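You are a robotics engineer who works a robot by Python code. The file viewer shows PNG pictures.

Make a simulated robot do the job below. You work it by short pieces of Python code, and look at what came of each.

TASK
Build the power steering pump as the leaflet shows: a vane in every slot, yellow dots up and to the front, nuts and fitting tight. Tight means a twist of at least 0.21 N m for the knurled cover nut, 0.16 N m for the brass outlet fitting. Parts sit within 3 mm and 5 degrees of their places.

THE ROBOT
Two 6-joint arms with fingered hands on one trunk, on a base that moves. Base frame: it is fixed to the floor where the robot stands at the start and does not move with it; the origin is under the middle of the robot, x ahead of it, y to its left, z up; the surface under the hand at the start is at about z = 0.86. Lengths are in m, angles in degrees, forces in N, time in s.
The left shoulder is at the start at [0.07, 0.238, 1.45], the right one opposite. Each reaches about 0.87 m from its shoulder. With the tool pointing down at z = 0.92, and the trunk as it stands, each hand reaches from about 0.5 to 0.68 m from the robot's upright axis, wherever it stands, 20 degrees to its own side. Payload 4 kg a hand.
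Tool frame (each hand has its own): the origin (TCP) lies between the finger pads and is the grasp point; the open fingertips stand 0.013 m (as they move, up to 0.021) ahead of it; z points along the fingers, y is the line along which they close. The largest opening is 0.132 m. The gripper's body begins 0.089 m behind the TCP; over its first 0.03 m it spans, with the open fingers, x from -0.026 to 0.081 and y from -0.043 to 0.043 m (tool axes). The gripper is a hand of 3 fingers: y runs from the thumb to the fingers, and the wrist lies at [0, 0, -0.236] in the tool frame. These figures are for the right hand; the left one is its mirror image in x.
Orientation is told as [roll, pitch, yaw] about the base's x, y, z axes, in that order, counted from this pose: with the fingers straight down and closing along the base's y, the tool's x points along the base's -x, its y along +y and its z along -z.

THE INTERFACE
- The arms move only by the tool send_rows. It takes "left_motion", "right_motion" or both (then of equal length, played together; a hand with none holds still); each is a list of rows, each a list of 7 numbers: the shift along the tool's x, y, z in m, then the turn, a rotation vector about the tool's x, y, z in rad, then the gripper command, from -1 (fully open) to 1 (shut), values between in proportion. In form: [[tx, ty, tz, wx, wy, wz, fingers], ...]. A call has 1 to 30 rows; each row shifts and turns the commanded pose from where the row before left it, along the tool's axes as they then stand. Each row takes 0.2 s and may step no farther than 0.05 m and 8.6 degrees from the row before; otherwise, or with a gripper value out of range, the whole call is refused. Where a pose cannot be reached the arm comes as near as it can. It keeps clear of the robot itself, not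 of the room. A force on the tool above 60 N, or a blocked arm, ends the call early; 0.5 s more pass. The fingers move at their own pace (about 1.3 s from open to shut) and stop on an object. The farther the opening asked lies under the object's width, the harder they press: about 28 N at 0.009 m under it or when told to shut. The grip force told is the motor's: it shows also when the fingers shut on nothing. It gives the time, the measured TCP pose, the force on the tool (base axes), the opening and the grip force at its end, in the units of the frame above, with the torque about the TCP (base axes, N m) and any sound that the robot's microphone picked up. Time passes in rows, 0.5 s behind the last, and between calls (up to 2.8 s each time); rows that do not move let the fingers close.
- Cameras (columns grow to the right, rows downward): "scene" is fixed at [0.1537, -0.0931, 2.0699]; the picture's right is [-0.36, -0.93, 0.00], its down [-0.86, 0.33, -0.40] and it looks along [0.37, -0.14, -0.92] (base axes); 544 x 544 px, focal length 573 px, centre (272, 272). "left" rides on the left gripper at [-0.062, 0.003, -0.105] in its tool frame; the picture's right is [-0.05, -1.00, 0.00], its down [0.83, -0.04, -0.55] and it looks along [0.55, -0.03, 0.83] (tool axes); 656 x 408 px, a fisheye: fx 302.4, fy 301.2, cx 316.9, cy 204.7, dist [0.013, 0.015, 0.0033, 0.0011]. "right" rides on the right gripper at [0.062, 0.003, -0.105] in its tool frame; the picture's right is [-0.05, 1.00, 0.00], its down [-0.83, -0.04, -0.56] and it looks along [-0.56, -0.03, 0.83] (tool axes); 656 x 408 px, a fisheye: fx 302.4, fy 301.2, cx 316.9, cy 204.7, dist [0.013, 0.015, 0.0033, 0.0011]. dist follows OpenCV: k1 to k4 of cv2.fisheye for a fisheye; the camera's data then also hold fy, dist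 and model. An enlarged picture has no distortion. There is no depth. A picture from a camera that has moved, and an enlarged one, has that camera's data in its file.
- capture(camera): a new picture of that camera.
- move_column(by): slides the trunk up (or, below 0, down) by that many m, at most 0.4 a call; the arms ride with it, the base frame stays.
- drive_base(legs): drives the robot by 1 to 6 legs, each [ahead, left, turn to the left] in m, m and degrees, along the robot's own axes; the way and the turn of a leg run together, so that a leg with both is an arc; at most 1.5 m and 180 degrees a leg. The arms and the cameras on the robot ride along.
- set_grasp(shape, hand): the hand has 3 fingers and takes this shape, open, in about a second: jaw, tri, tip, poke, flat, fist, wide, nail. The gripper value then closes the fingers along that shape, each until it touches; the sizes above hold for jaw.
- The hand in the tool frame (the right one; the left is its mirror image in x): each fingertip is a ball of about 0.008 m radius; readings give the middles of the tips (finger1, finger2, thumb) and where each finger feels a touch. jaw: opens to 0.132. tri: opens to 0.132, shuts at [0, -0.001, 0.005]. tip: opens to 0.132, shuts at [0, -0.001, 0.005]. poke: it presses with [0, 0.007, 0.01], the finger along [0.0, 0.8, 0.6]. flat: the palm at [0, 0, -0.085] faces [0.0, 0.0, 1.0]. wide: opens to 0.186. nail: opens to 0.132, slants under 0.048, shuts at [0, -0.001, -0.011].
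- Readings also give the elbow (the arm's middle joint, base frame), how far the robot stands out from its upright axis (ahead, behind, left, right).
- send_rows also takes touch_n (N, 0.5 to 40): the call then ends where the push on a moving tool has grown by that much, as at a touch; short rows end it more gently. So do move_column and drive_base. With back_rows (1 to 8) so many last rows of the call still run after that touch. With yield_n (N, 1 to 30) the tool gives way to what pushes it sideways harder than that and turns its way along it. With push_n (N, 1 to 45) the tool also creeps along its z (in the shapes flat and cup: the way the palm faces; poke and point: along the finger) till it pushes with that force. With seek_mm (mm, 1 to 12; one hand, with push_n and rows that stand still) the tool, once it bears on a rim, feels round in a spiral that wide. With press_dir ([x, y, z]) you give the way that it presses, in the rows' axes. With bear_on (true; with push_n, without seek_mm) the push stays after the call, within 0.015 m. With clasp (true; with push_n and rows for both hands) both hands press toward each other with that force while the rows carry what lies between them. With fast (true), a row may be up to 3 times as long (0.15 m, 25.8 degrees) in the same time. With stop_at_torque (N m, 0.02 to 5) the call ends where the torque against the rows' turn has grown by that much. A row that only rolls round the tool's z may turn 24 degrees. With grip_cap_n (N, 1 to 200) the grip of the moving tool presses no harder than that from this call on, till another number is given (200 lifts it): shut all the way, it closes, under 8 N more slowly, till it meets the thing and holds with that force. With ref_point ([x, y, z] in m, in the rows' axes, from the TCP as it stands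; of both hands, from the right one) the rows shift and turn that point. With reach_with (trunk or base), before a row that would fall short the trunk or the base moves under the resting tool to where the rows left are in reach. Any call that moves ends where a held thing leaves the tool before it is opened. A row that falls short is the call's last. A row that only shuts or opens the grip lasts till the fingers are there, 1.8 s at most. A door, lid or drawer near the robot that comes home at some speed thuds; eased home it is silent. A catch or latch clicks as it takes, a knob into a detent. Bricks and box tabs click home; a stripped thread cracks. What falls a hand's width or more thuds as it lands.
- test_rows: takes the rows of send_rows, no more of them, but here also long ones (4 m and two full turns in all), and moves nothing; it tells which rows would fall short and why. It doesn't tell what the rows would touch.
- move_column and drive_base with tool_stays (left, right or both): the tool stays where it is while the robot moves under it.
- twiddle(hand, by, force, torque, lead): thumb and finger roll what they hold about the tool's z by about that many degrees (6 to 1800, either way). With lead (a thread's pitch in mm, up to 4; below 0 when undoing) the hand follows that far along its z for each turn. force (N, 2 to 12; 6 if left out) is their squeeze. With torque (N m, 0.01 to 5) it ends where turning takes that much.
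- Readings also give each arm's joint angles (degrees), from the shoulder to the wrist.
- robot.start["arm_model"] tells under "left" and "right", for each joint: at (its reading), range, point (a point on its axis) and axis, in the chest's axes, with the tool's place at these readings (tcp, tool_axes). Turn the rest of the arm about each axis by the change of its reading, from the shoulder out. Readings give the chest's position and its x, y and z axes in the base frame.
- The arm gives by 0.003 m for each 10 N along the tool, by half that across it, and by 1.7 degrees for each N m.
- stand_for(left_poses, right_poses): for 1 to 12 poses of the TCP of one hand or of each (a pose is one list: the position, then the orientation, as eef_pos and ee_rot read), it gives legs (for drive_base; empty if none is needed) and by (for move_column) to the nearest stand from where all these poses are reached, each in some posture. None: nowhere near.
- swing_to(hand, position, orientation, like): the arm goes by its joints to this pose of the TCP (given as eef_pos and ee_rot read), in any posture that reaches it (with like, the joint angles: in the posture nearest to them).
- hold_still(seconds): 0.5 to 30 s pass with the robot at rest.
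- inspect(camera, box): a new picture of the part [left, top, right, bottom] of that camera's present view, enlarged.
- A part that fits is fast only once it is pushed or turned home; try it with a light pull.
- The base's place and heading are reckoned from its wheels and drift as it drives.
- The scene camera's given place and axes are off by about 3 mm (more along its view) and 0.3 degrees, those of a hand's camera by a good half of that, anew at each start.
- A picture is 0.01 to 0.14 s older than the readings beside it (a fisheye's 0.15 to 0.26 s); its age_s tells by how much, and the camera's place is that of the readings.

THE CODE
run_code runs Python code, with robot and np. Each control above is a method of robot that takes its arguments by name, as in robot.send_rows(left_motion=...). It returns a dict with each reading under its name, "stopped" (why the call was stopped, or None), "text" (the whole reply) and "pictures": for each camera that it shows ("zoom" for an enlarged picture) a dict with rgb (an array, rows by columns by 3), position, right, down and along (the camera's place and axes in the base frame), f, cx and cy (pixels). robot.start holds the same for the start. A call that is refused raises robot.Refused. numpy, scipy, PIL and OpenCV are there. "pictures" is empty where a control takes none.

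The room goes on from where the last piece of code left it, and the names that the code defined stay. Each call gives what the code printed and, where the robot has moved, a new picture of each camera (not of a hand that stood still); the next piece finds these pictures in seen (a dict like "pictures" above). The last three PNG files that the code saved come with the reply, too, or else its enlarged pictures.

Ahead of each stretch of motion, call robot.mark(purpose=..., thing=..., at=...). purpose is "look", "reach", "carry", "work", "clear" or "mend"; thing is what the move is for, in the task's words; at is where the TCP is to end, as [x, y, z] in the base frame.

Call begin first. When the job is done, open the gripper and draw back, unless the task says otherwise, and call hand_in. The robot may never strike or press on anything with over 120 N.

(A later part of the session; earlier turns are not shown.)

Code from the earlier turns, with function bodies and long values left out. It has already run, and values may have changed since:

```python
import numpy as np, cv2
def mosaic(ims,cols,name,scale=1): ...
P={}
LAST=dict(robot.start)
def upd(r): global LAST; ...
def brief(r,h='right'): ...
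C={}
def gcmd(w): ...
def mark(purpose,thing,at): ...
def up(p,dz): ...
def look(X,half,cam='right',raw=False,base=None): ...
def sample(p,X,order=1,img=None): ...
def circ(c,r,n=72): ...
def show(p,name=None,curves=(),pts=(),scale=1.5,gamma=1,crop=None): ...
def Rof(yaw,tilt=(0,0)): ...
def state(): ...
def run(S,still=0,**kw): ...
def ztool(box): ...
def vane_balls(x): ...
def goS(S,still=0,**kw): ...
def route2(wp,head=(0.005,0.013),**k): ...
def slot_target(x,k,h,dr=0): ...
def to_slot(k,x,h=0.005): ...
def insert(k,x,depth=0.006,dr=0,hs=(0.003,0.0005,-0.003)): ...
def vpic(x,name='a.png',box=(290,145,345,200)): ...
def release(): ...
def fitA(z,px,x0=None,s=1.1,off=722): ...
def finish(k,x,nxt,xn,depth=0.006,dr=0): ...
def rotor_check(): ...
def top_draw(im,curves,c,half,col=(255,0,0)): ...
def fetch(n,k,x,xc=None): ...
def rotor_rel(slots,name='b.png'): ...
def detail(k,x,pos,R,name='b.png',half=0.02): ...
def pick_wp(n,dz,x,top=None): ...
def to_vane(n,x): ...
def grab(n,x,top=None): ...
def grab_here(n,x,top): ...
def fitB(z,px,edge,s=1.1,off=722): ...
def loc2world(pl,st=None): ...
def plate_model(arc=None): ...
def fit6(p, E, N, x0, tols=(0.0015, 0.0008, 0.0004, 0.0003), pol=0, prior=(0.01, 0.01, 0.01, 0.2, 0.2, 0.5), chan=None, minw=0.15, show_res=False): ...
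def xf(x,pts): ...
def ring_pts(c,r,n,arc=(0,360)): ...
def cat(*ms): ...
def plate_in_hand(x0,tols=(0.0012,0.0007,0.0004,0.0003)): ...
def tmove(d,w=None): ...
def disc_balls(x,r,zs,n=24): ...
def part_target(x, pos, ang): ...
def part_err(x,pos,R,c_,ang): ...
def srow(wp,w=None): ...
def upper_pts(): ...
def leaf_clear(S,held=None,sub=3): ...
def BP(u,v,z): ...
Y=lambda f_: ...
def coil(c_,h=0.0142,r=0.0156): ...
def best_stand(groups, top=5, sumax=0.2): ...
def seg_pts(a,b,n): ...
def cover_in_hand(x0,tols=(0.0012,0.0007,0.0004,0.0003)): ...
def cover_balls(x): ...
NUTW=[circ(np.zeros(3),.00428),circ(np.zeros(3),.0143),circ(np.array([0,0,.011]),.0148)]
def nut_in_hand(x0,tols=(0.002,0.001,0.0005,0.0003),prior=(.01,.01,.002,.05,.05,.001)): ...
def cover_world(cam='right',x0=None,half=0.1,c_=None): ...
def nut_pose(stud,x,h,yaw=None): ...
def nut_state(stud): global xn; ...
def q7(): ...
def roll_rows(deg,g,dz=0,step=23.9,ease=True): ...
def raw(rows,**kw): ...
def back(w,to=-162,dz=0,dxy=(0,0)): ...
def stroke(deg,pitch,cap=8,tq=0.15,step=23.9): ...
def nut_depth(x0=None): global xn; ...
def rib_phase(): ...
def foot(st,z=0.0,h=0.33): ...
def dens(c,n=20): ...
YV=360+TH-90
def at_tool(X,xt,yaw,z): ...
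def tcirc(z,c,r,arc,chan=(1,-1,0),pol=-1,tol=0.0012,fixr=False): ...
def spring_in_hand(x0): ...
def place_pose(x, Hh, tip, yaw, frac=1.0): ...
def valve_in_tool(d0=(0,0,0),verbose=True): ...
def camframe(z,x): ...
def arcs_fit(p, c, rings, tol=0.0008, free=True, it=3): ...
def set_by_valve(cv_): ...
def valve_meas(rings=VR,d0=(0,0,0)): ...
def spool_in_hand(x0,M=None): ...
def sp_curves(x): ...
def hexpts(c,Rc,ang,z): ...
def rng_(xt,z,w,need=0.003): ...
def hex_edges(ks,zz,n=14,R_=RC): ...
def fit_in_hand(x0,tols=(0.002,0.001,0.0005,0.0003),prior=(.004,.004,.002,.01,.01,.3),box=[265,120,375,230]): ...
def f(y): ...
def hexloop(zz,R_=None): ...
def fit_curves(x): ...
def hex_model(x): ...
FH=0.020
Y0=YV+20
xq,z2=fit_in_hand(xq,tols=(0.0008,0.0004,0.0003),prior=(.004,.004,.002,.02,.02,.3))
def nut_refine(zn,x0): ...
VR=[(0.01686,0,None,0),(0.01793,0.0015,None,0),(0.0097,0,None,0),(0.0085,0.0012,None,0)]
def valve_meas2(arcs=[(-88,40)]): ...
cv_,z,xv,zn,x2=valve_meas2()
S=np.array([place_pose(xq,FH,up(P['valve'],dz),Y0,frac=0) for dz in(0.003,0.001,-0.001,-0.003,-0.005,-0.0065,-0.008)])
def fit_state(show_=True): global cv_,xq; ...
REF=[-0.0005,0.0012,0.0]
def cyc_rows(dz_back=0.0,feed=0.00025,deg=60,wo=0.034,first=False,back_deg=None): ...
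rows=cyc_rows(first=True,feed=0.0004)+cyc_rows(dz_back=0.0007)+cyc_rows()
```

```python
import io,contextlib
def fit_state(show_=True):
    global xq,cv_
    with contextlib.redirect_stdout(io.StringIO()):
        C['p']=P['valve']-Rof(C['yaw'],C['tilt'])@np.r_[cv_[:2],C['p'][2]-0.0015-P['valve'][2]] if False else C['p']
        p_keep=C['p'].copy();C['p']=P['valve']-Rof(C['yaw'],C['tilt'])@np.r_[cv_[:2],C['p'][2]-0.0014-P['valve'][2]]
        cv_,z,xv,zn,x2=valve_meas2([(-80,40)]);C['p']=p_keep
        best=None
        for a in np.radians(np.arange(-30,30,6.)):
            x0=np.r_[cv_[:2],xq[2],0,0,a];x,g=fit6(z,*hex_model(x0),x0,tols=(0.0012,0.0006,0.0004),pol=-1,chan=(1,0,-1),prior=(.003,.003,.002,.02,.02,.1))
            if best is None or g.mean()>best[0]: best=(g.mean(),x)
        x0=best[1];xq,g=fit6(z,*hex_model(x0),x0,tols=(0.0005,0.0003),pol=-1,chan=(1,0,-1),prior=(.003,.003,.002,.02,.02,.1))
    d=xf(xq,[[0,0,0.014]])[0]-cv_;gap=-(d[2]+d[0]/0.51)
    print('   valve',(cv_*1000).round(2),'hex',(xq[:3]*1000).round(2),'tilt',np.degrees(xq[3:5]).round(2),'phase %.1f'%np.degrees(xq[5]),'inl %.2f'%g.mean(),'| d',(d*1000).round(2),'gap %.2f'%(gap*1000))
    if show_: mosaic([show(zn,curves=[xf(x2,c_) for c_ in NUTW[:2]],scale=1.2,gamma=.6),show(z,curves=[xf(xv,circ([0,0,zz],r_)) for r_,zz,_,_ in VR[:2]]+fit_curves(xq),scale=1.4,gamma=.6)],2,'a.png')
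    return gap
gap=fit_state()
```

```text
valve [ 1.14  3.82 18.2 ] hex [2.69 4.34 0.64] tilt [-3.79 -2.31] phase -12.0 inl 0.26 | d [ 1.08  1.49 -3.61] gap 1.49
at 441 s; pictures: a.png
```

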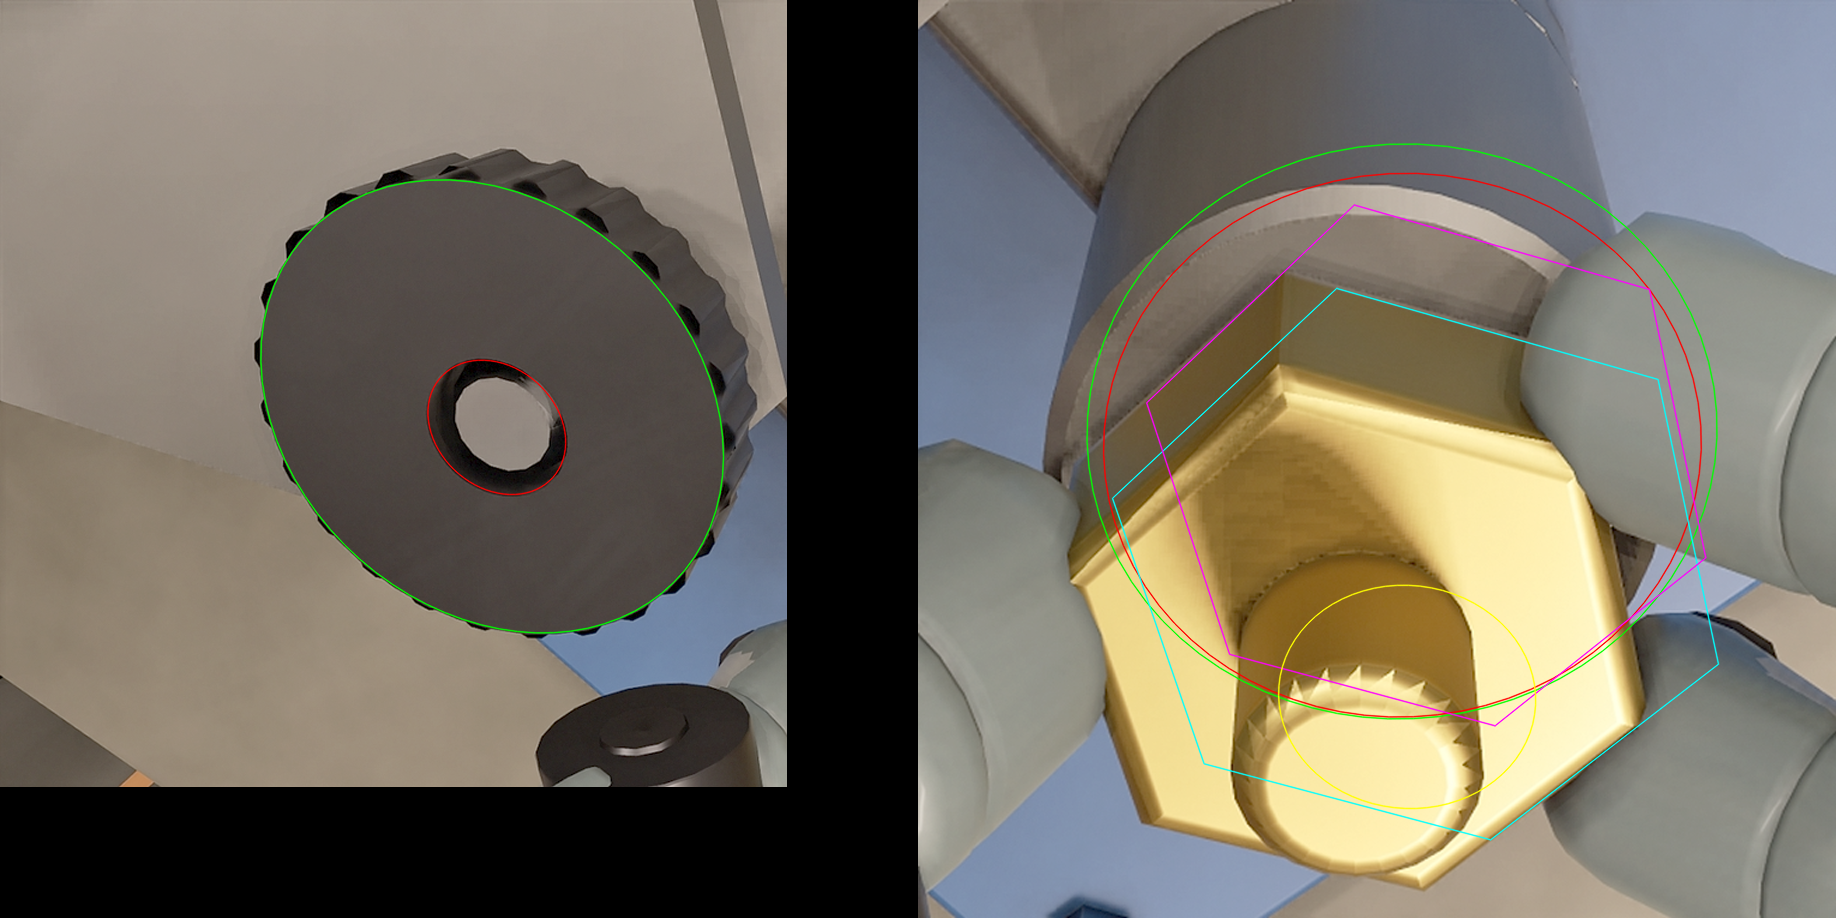

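```python
VXY=np.array([-0.0006,0.0012])
def fit_state(show_=True):
    global xq,cv_
    with contextlib.redirect_stdout(io.StringIO()):
        p_keep=C['p'].copy();y_keep=C['yaw'];best=None
        for dy in (0,3.5):
            C['yaw']=y_keep+dy;C['p']=P['valve']-Rof(C['yaw'],C['tilt'])@np.r_[VXY,p_keep[2]-0.0014-P['valve'][2]]
            xv,xnn,zn=valve_in_tool();x2=nut_refine(zn,xnn);e=abs(np.hypot(*(x2[:2]-VXY))-0.0502)+np.linalg.norm((xv[:3]+x2[:3]-xnn[:3])[:2]-VXY)
            if best is None or e<best[0]: best=(e,xv,x2,zn,xnn)
        C['p']=p_keep;C['yaw']=y_keep;e,xv,x2,zn,xnn=best
        xv[2]+=x2[2]-xnn[2];xv[:2]=VXY
        z=ztool([265,110,375,220]);zv=camframe(z,xv);arcs=[(-75,35)]
        c,rs=arcs_fit(zv,[0,0,0],[(0.01793,0.0015,arcs,0)],tol=0.0008,free=False,it=1) if False else (np.zeros(3),0)
        gg=np.log(zv['rgb'].astype(float).mean(2)+6);E1,N1=ring_pts((0,0,0),.01686,50,arc=arcs[0]);E2,_=ring_pts((0,0,.0015),.01793,50,arc=arcs[0]);bs=None
        for dx in np.arange(-.002,.0021,.0002):
            for dy in np.arange(-.002,.0021,.0002):
                o=np.array([dx,dy,0]);sc=sum(np.nanmean(np.minimum(np.abs(sample(zv,E+o+N1*.00015,img=gg)-sample(zv,E+o-N1*.00015,img=gg)),.2)) for E in(E1,E2))
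                if bs is None or sc>bs[0]: bs=(sc,o)
        c,rs=arcs_fit(zv,bs[1],[(0.01686,0,arcs,0),(0.01793,0.0015,arcs,0)],tol=0.0004,free=False)
        cv_=xf(xv,[np.r_[c[:2],0]])[0];xv=np.r_[cv_,xv[3:]];best=None
        for a in np.radians(np.arange(-30,30,5.)):
            x0=np.r_[cv_[:2],xq[2],0,0,a];x,g=fit6(z,*hex_model(x0),x0,tols=(0.0012,0.0006,0.0004),pol=-1,chan=(1,0,-1),prior=(.003,.003,.002,.02,.02,.1))
            if best is None or g.mean()>best[0]: best=(g.mean(),x)
        x0=best[1];xq,g=fit6(z,*hex_model(x0),x0,tols=(0.0005,0.0003),pol=-1,chan=(1,0,-1),prior=(.003,.003,.002,.02,.02,.1))
    d=xf(xq,[[0,0,0.014]])[0]-cv_;gap=-(d[2]+d[0]/0.51)
    print('   valve',(cv_*1000).round(2),'hex',(xq[:3]*1000).round(2),'tilt',np.degrees(xq[3:5]).round(2),'phase %.1f'%np.degrees(xq[5]),'inl %.2f'%g.mean(),'| d',(d*1000).round(2),'gap %.2f'%(gap*1000),'nut azimuth %.1f'%np.degrees(np.arctan2(*(x2[:2]-cv_[:2])[::-1])))
    if show_: show(z,'a.png',curves=[xf(xv,circ([0,0,zz],r_)) for r_,zz,_,_ in VR[:2]]+fit_curves(xq),scale=1.4,gamma=.6)
    return gap
xq=np.array([-0.0007,0.0012,0.0012,0,0,0]);gap=fit_state()
```

```text
valve [-0.95  1.11 18.19] hex [-1.27  1.05  1.11] tilt [ 0.03 -0.31] phase -10.7 inl 0.77 | d [-0.4  -0.06 -3.07] gap 3.86 nut azimuth -36.4
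at 441 s; pictures: a.png
```

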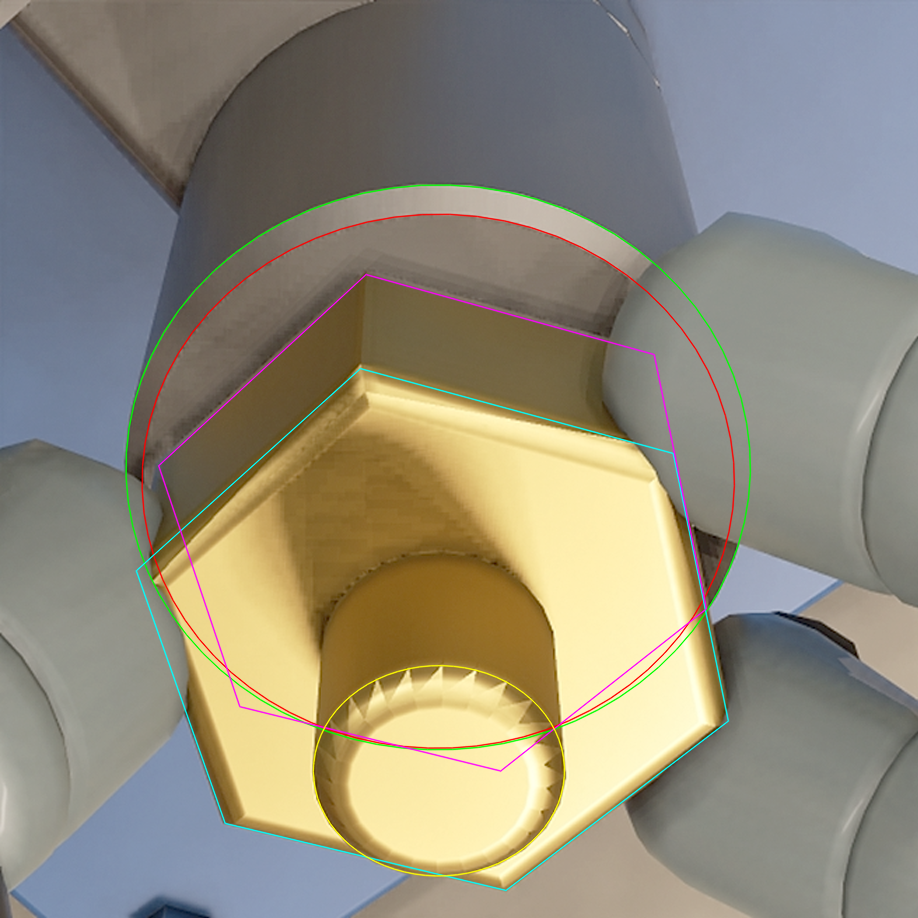

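```python
batches=[cyc_rows(deg=70,back_deg=65,feed=0.00026)+cyc_rows(deg=70,feed=0.00026)+cyc_rows(deg=70,feed=0.00026),
         cyc_rows(deg=68,back_deg=70,feed=0.00026)+cyc_rows(deg=66,feed=0.00025)+cyc_rows(deg=66,feed=0.00025),
         cyc_rows(deg=66,feed=0.00025)*3]
for rows in batches:
    r=raw(rows,grip_cap_n=8,stop_at_torque=0.15,ref_point=REF);print('yaw rel',C['yaw']-YV)
    if r['stopped']: break
gap=fit_state()
```

```text
t 450.9 stop: None | pos [0.4862, -0.3247, 0.9508] rot [0.3, 0.0, -124.2] F [-0.6, 2.0, -0.4] T [0.02, 0.01, 0.05] w 0.0186 gf 8.0 q [-22.4, 34.8, 0.0, 112.4, 31.6, -86.3, 82.7]
    right_touch: [[0.0088, 0.0123, 0.0054], [-0.0082, 0.0141, 0.0055], [-0.0009, -0.0124, 0.0051]]
    right joints allow a turn about the tool's z of: [90.0, -250.0]
yaw rel -45.18998744768243
t 461.2 stop: None | pos [0.4854, -0.3251, 0.951] rot [-0.2, 0.1, -122.2] F [-1.2, -1.0, 0.6] T [0.03, -0.03, -0.02] w 0.0206 gf 8.0 q [-22.3, 35.1, 0.0, 112.0, 32.2, -85.9, 80.5]
    right_touch: [[0.0087, 0.0128, 0.005], [-0.0082, 0.0122, 0.0047], [-0.0012, -0.0132, 0.0038]]
    right joints allow a turn about the tool's z of: [90.0, -250.0]
yaw rel -43.189812029823315
t 471.9 stop: None | pos [0.4852, -0.325, 0.9497] rot [-0.1, -0.2, -122.1] F [0.7, 2.3, 0.7] T [0.05, 0.04, 0.03] w 0.0202 gf 5.6 q [-22.1, 34.7, 0.0, 111.9, 31.8, -86.3, 80.2]
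    right_touch: [[0.0064, 0.0136, 0.0051], [-0.0083, 0.0146, 0.0048], [-0.0003, -0.0131, 0.0051]]
    right joints allow a turn about the tool's z of: [90.0, -250.0]
yaw rel -43.09015826016355
   valve [-1.94  1.25 17.2 ] hex [-1.64  1.36  0.35] tilt [0.14 0.1 ] phase -2.4 inl 0.78 | d [ 0.33  0.08 -2.85] gap 2.21 nut azimuth -43.2
at 472 s; pictures: scene, a.png
```

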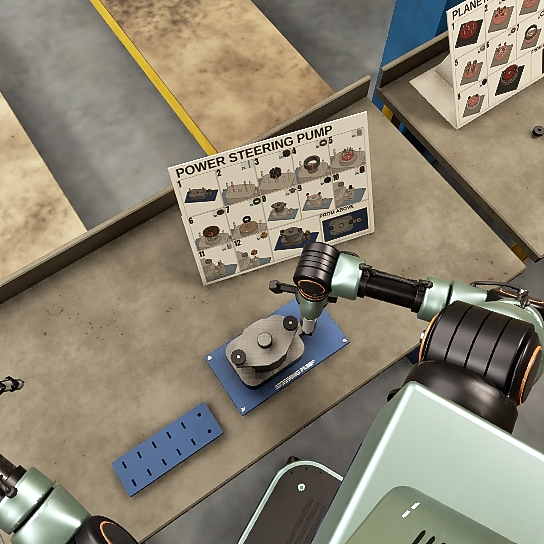

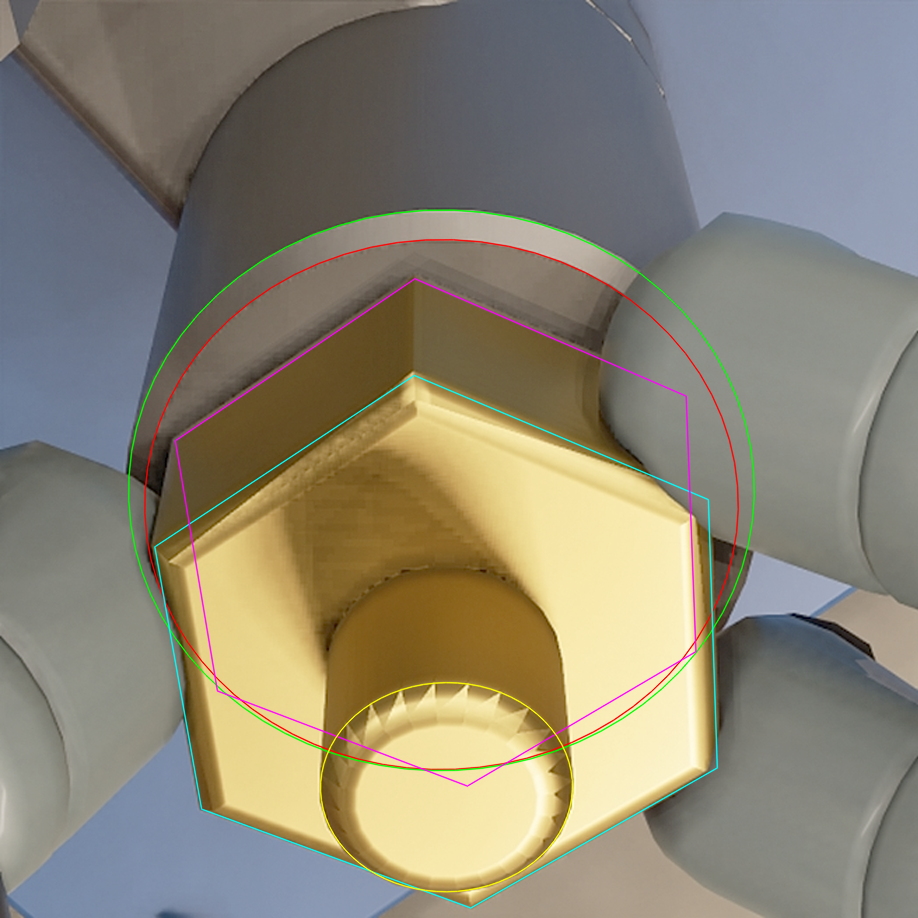

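```python
b1=cyc_rows(deg=66,feed=0.00021,dz_back=-0.0005)+cyc_rows(deg=66,feed=0.00021)*2;b1[1][0]-=0.0008
for rows in [b1,cyc_rows(deg=66,feed=0.00021)*3]:
    r=raw(rows,grip_cap_n=8,stop_at_torque=0.13,ref_point=REF);print('yaw rel',C['yaw']-YV)
    if r['stopped']: break
gap=fit_state()
```

```text
t 482.6 stop: None | pos [0.4851, -0.3256, 0.9489] rot [0.2, 0.0, -122.0] F [-1.1, 2.2, 0.8] T [0.03, 0.0, 0.04] w 0.019 gf 8.2 q [-22.5, 34.7, 0.0, 112.0, 31.5, -85.8, 80.3]
    right_touch: [[0.0086, 0.0126, 0.0049], [-0.0089, 0.0129, 0.0052], [-0.0005, -0.0125, 0.0037]]
    right joints allow a turn about the tool's z of: [90.0, -250.0]
yaw rel -42.98998715290139
t 493.7 stop: None | pos [0.4867, -0.3233, 0.9479] rot [0.0, 0.1, -121.8] F [2.2, 2.6, -0.5] T [0.0, -0.01, 0.17] w 0.0195 gf 8.1 q [-22.3, 34.7, 0.0, 111.8, 31.9, -85.8, 79.9]
    right_touch: [[0.0073, 0.0122, 0.0048], [-0.0076, 0.0153, 0.0057], [0.0001, -0.012, 0.0038]]
    right joints allow a turn about the tool's z of: [90.0, -250.0]
yaw rel -42.78998739324203
   valve [-1.45  1.29 17.9 ] hex [-2.26  1.6   1.28] tilt [ 0.06 -0.26] phase -7.4 inl 0.74 | d [-0.87  0.3  -2.62] gap 4.32 nut azimuth -44.6
at 494 s; pictures: scene, a.png
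```

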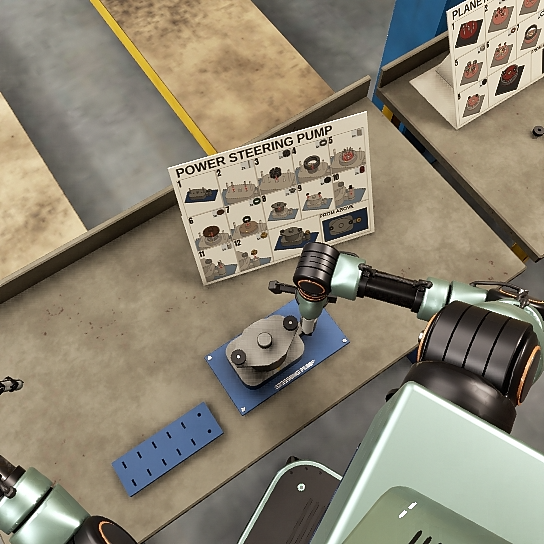

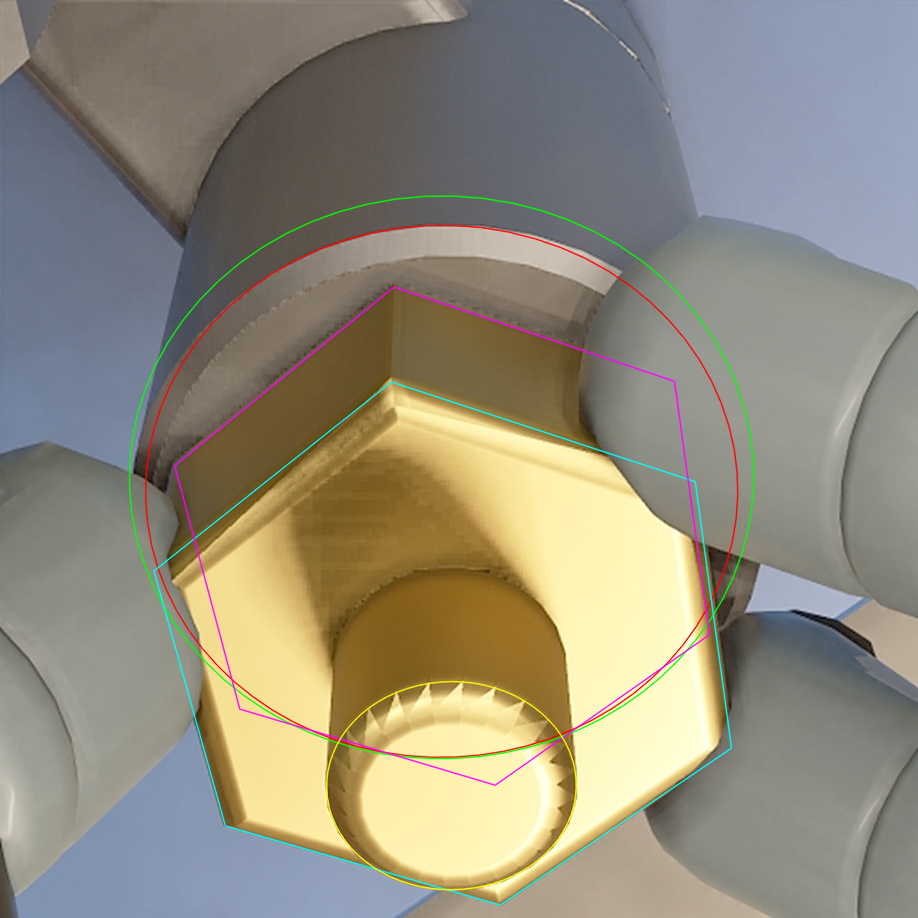

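```python
VXY=xq[:2].copy()+[-0.0005,0];gap=fit_state()
zl=look(up(P['valve'],0.005),0.03,'left');zs=look(up(P['valve'],0.005),0.03,'scene')
mosaic([show(zl,scale=1,gamma=.7),show(zs,scale=1.2,gamma=.7)],2,'b.png')
```

```text
valve [-2.27  1.58 15.63] hex [-2.28  1.59  1.32] tilt [ 0.07 -0.26] phase -7.4 inl 0.76 | d [-0.07  0.   -0.31] gap 0.46 nut azimuth -44.2
at 494 s; pictures: a.png, b.png
```

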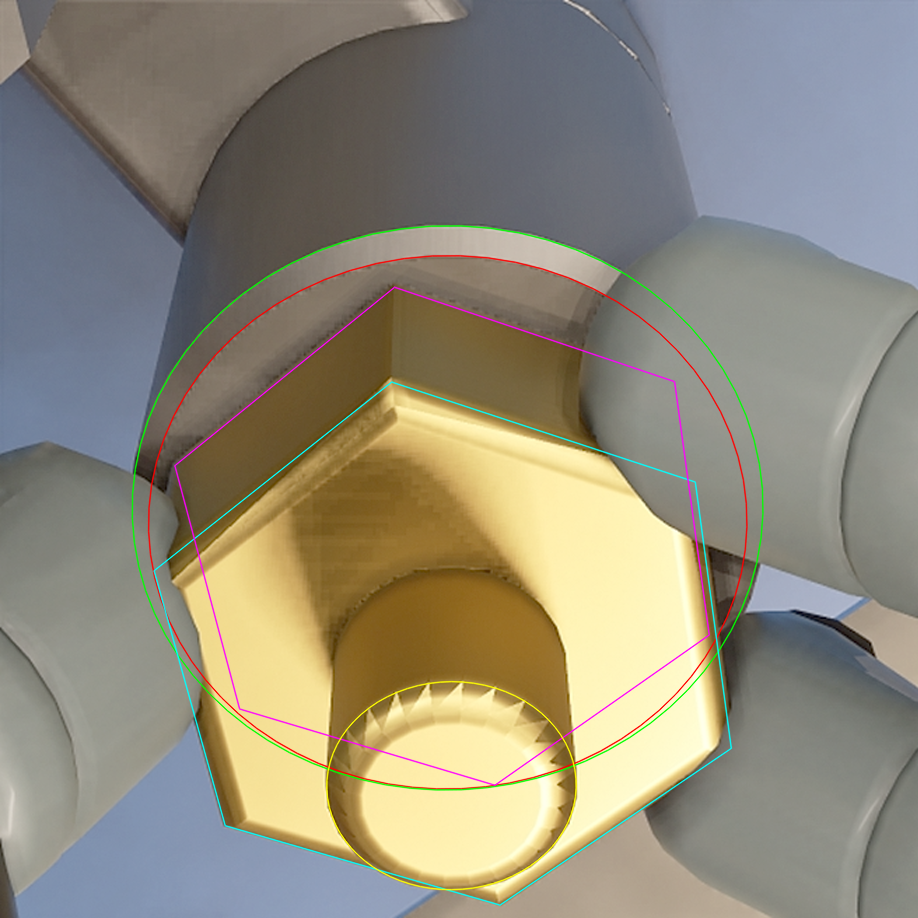

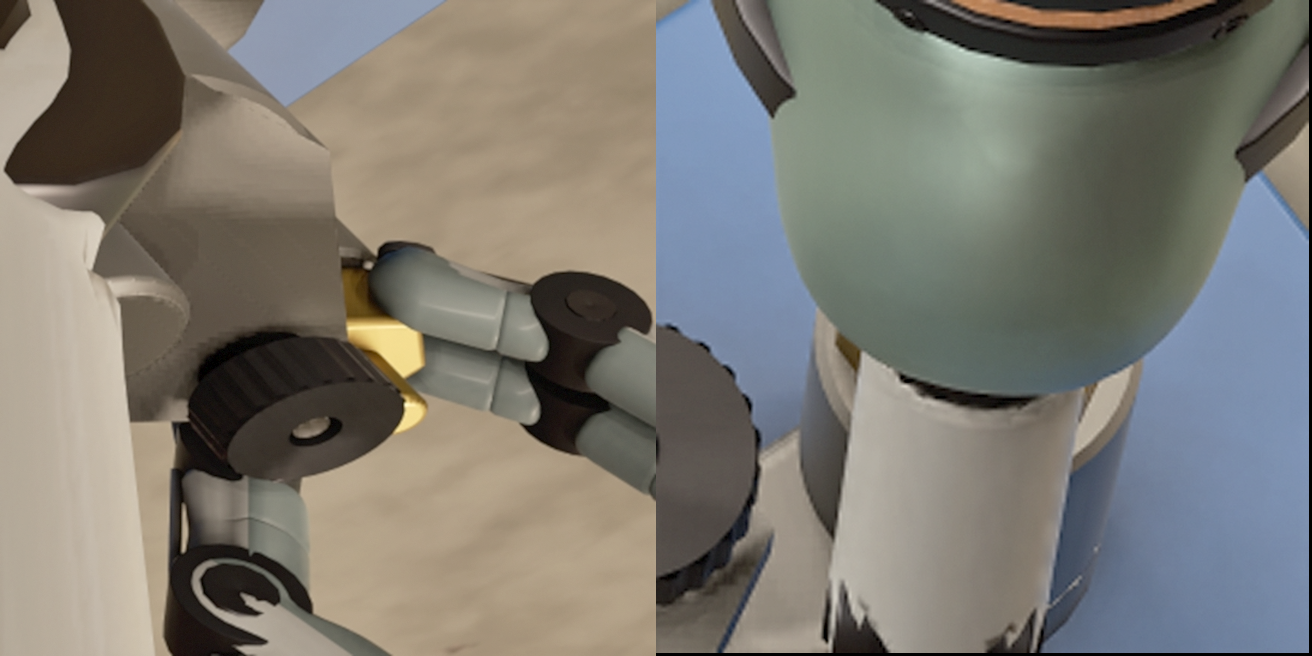

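```python
g=gcmd(0.034)
rows=[[0,0,0,0,0,0,g]]+roll_rows(-67,g,0.0002,ease=False);rows[1][0]-=0.0006
r=raw(rows,ref_point=REF);print('yaw rel',C['yaw']-YV);q0=q7()
r=raw([[0]*6+[1.0]]+roll_rows(58,1.0,0.0002,step=2,ease=False),grip_cap_n=24,stop_at_torque=0.24,ref_point=REF)
print('turned',q7()-q0,'yaw rel',C['yaw']-YV)
VXY=np.array([-0.0012,0.0012]);gap=fit_state()
```

```text
t 495.7 stop: None | pos [0.4842, -0.3282, 0.9495] rot [0.1, -0.1, -55.0] F [0.0, -0.2, 0.1] T [0.01, -0.04, -0.01] w 0.0343 gf 0.1 q [-23.0, 35.3, 0.0, 112.1, 32.0, -85.3, 13.4]
    right joints allow a turn about the tool's z of: [150.0, -180.0]
yaw rel 24.010099829626938
t 497.9 stop: stopped in row 6 (right hand): the torque grew by the amount asked; the commanded pose is now the measured one | pos [0.485, -0.3272, 0.9476] rot [0.2, 0.0, -61.7] F [-1.6, -1.2, -0.5] T [0.0, -0.06, 0.17] w 0.0216 gf 23.9 q [-22.9, 35.2, 0.0, 111.9, 32.0, -85.0, 20.1]
    right_touch: [[0.0087, 0.0145, 0.0057], [-0.008, 0.0142, 0.0054], [-0.0003, -0.0109, 0.0026]]
    right joints allow a turn about the tool's z of: [150.0, -190.0]
    stopped in row 6 (right hand): the torque grew by the amount asked; the commanded pose is now the measured one
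turned 6.700000000000001 yaw rel 17.31001139057122
   valve [ 0.03  2.48 13.54] hex [-0.37  2.49  0.19] tilt [0.5  0.02] phase -12.1 inl 0.67 | d [-0.41 -0.11  0.65] gap 0.16 nut azimuth 17.3
at 498 s; pictures: scene, right, a.png
```

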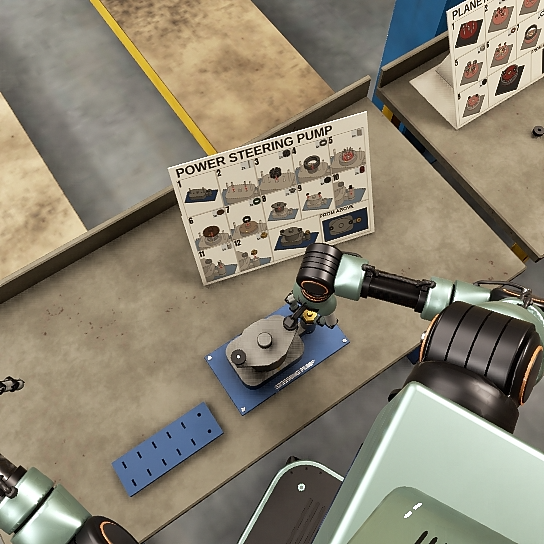

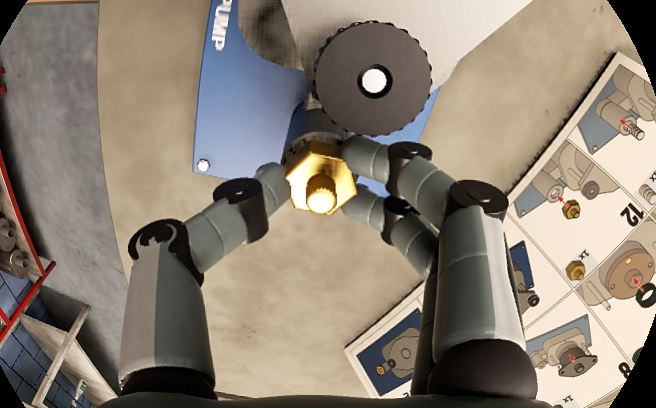

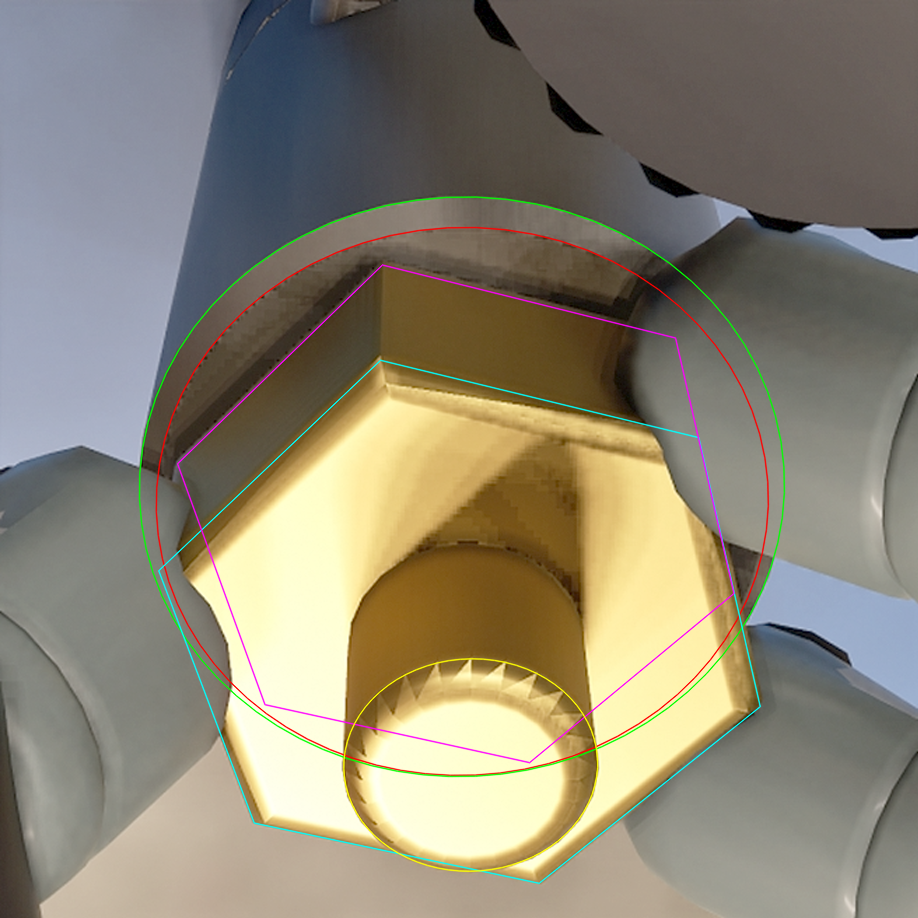

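```python
r=upd(robot.hold_still(seconds=0.5));brief(r)
VXY=np.array([-0.0002,0.0024]);gap=fit_state(False)
```

```text
t 498.4 stop: None | pos [0.485, -0.3272, 0.9476] rot [0.2, 0.0, -61.8] F [-2.0, -2.1, 0.3] T [-0.01, -0.08, 0.14] w 0.0216 gf 24.2 q [-22.9, 35.2, 0.0, 111.9, 32.0, -85.0, 20.1]
    right_touch: [[0.0085, 0.0137, 0.0066], [-0.0081, 0.0147, 0.0046], [-0.0006, -0.0113, 0.0027]]
   valve [ 0.05  2.47 13.53] hex [-0.3   2.48  0.15] tilt [0.39 0.01] phase -11.9 inl 0.68 | d [-0.36 -0.08  0.61] gap 0.10 nut azimuth 17.5
at 498 s; pictures: scene, 1970_zoom.png, 1972_zoom.png, 1973_zoom.png
```

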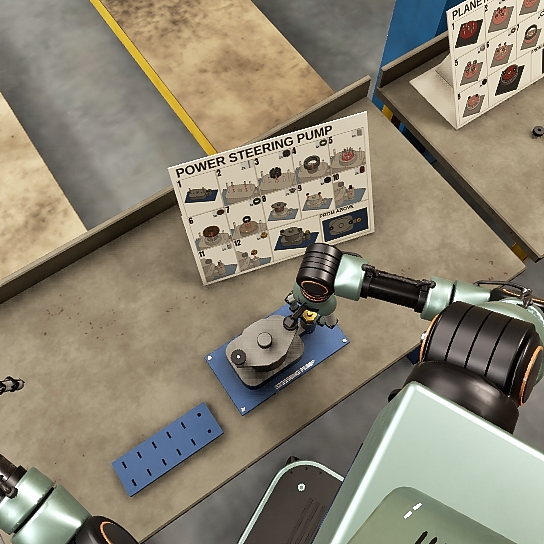

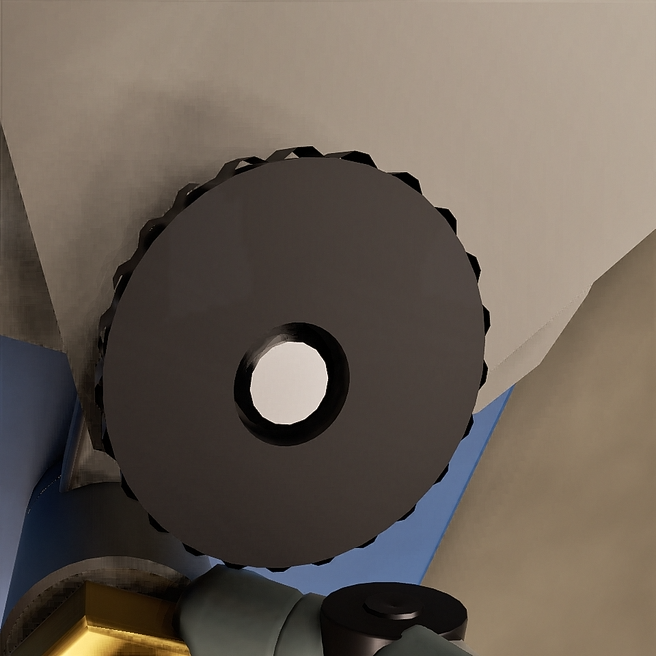

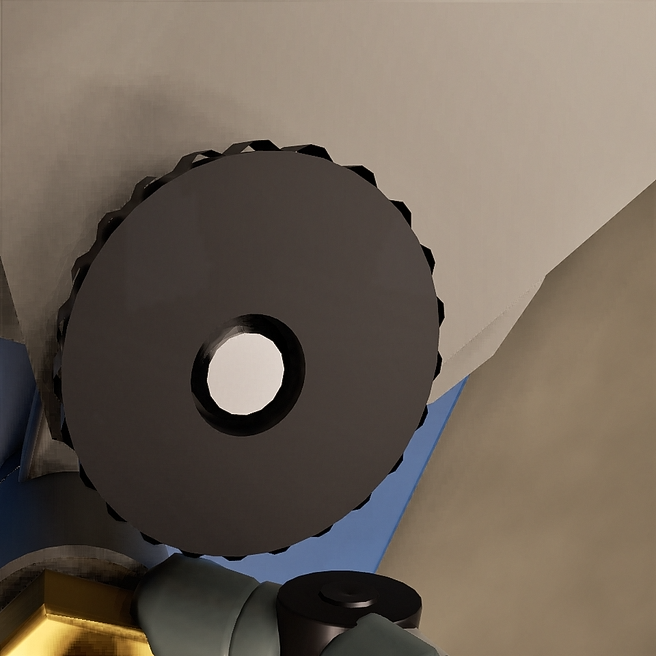

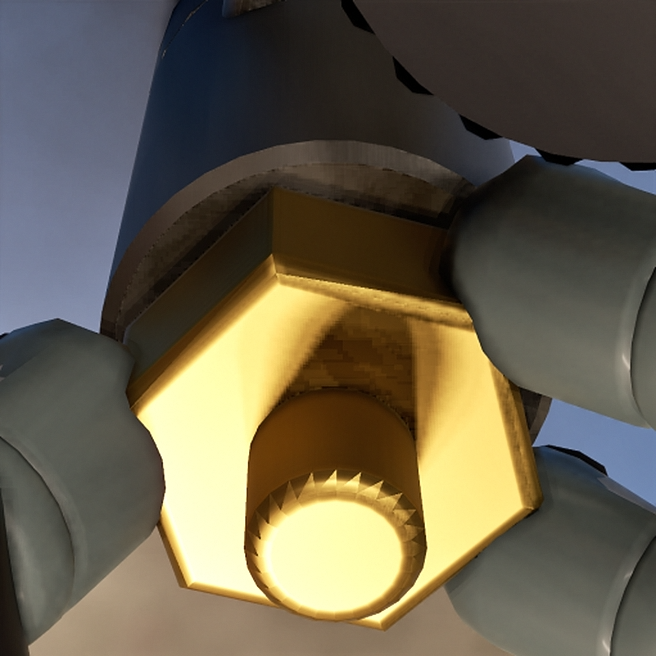

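```python
q0=q7()
r=raw(roll_rows(42,1.0,-0.0003,step=1.5,ease=False),grip_cap_n=24,stop_at_torque=0.16,ref_point=[-0.0003,0.002,0])
print('turned',q7()-q0,'yaw rel',C['yaw']-YV)
VXY=np.array([-0.001,0.002]);gap=fit_state()
```

```text
t 499.8 stop: stopped in row 4 (right hand): the torque grew by the amount asked; the commanded pose is now the measured one | pos [0.4848, -0.3271, 0.9476] rot [0.1, 0.0, -66.2] F [-1.9, -2.0, 0.0] T [0.03, -0.07, 0.16] w 0.0216 gf 24.1 q [-22.9, 35.1, 0.0, 111.9, 32.0, -85.1, 24.6]
    right_touch: [[0.0089, 0.0139, 0.0052], [-0.008, 0.0143, 0.0059], [0.0001, -0.0108, 0.0036]]
    right joints allow a turn about the tool's z of: [140.0, -190.0]
    stopped in row 4 (right hand): the torque grew by the amount asked; the commanded pose is now the measured one
turned 4.5 yaw rel 12.810012556193044
   valve [ 0.01  2.48 13.58] hex [-0.32  2.49  0.15] tilt [ 0.39 -0.05] phase -13.6 inl 0.66 | d [-0.35 -0.09  0.57] gap 0.12 nut azimuth 12.6
at 500 s; pictures: scene, right, a.png
```

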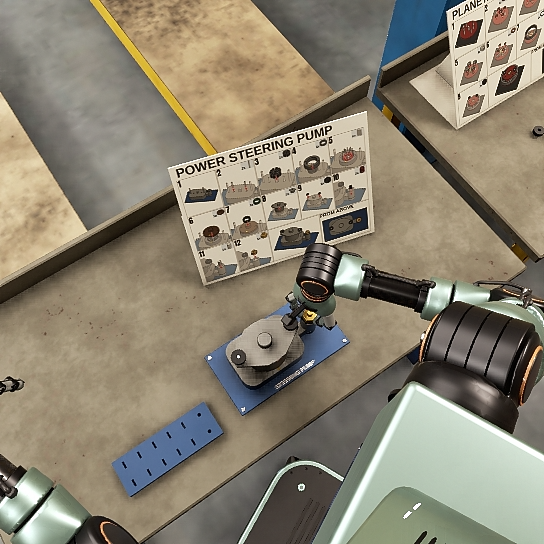

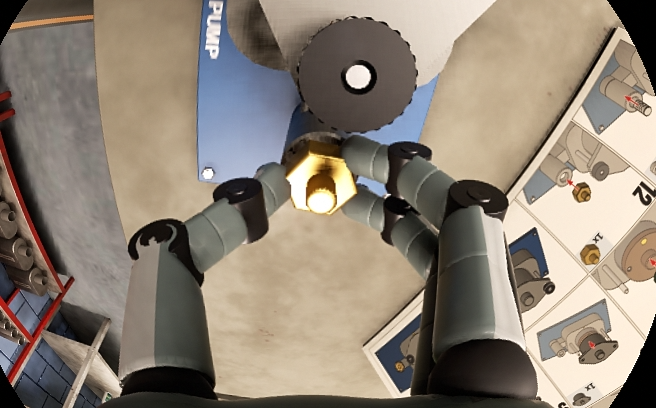

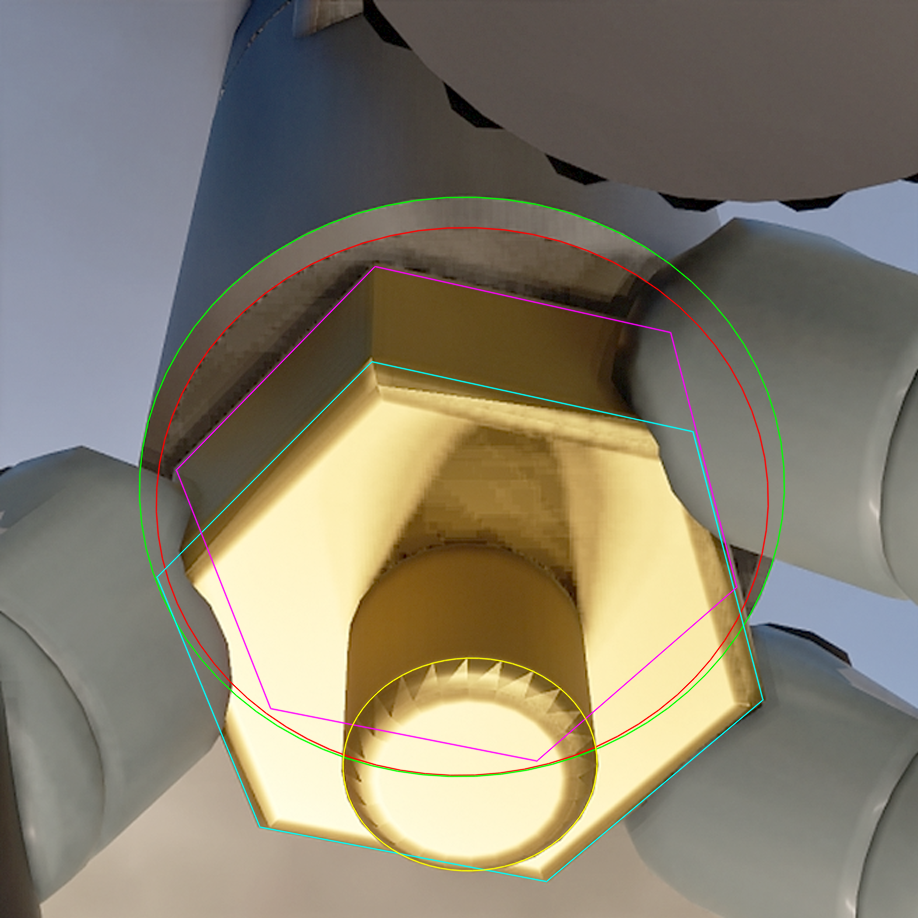

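```python
q0=q7()
r=raw(roll_rows(16,1.0,0.0,step=2,ease=False),grip_cap_n=24,stop_at_torque=0.3,ref_point=[-0.0003,0.002,0])
print('turned',q7()-q0,'yaw rel',C['yaw']-YV)
gap=fit_state()
```

```text
t 502.6 stop: stopped in row 8 (right hand): the torque grew by the amount asked; the commanded pose is now the measured one | pos [0.4843, -0.3264, 0.9472] rot [0.2, 0.1, -79.9] F [-1.2, 2.3, -0.4] T [-0.01, -0.04, 0.39] w 0.022 gf 23.6 q [-23.1, 35.1, 0.0, 112.0, 31.9, -85.0, 38.5]
    right_touch: [[0.0086, 0.0134, 0.0039], [-0.0097, 0.0153, 0.0061], [0.0016, -0.0111, 0.003]]
    right joints allow a turn about the tool's z of: [130.0, -210.0]
    stopped in row 8 (right hand): the torque grew by the amount asked; the commanded pose is now the measured one
turned 13.899999999999999 yaw rel -0.8901634421057452
   valve [-0.58  2.52 13.52] hex [-0.98  2.53  0.29] tilt [ 0.5 -0.1] phase -20.8 inl 0.67 | d [-0.44 -0.1   0.76] gap 0.10 nut azimuth -1.2
at 503 s; pictures: scene, right, a.png
```

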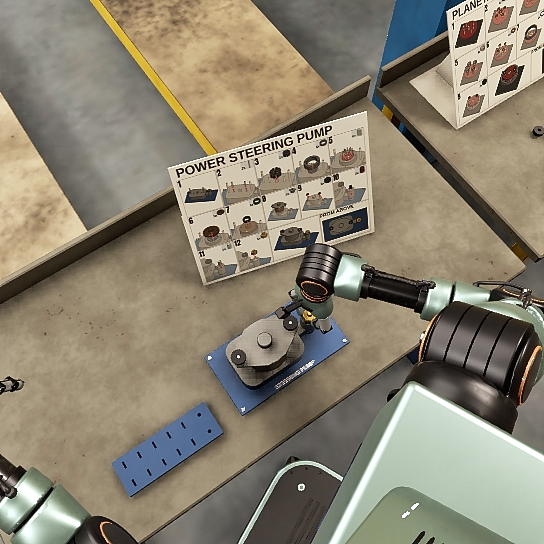

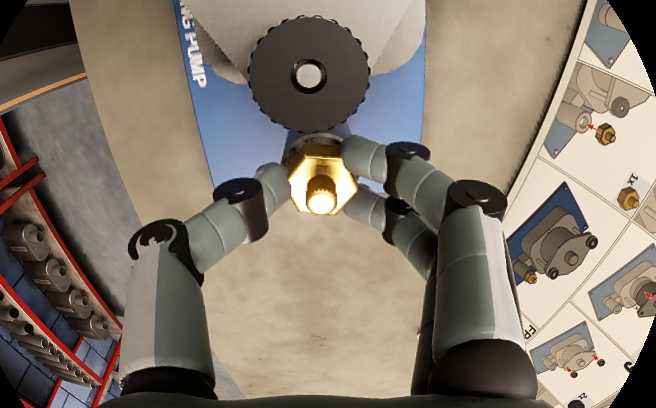

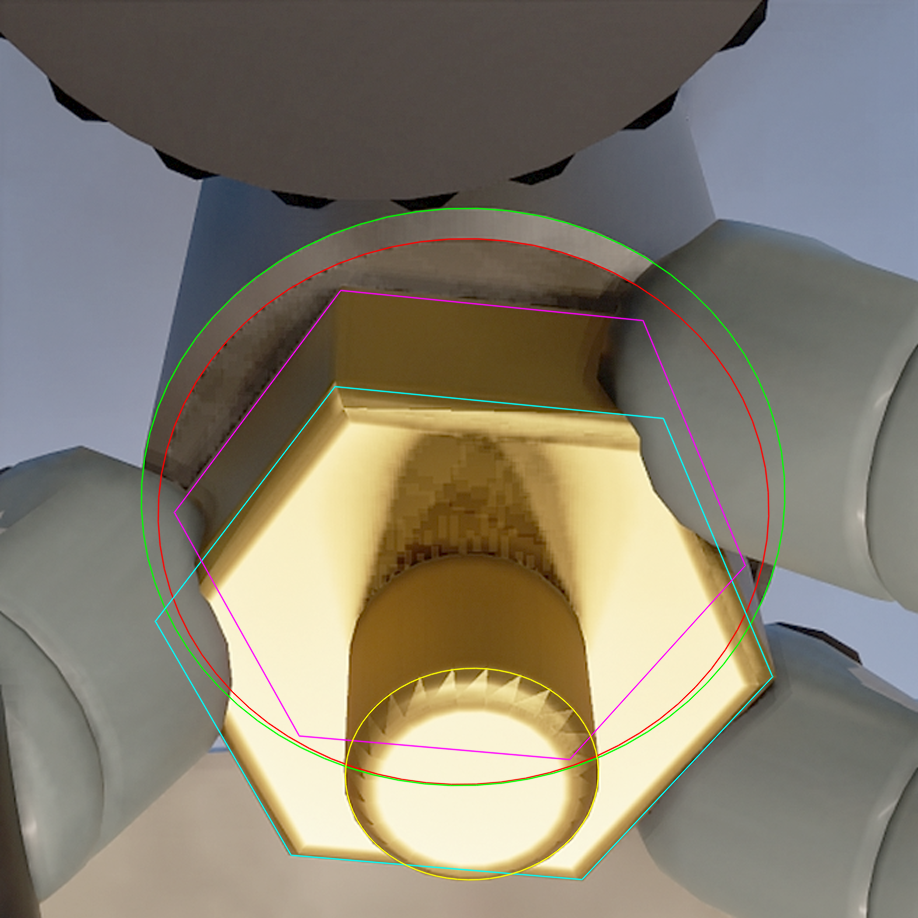

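```python
print([l for l in r['text'].split('\n') if 'sound' in l or 'hear' in l])
mark('clear','brass outlet fitting',up(C['p'],0.1))
g=gcmd(0.044)
r=raw([[0,0,0,0,0,0,g],[0,0,-0.002,0,0,0,g],[0,0,0,0,0,0,g]])
VXY=np.array([-0.0006,0.002]);xq[2]+=0.002;gap=fit_state()
```

```text
[]
t 504.2 stop: None | pos [0.4844, -0.3272, 0.949] rot [0.2, 0.2, -80.8] F [0.6, 0.5, -0.5] T [0.0, 0.0, -0.01] w 0.045 gf 0.0 q [-23.0, 35.5, 0.0, 112.2, 32.3, -85.1, 39.4]
    right joints allow a turn about the tool's z of: [130.0, -210.0]
   valve [ 0.22  2.55 13.93] hex [-0.14  2.54  0.68] tilt [ 0.42 -0.24] phase -21.0 inl 0.78 | d [-0.43 -0.09  0.75] gap 0.10 nut azimuth -1.6
at 504 s; pictures: scene, right, a.png
```

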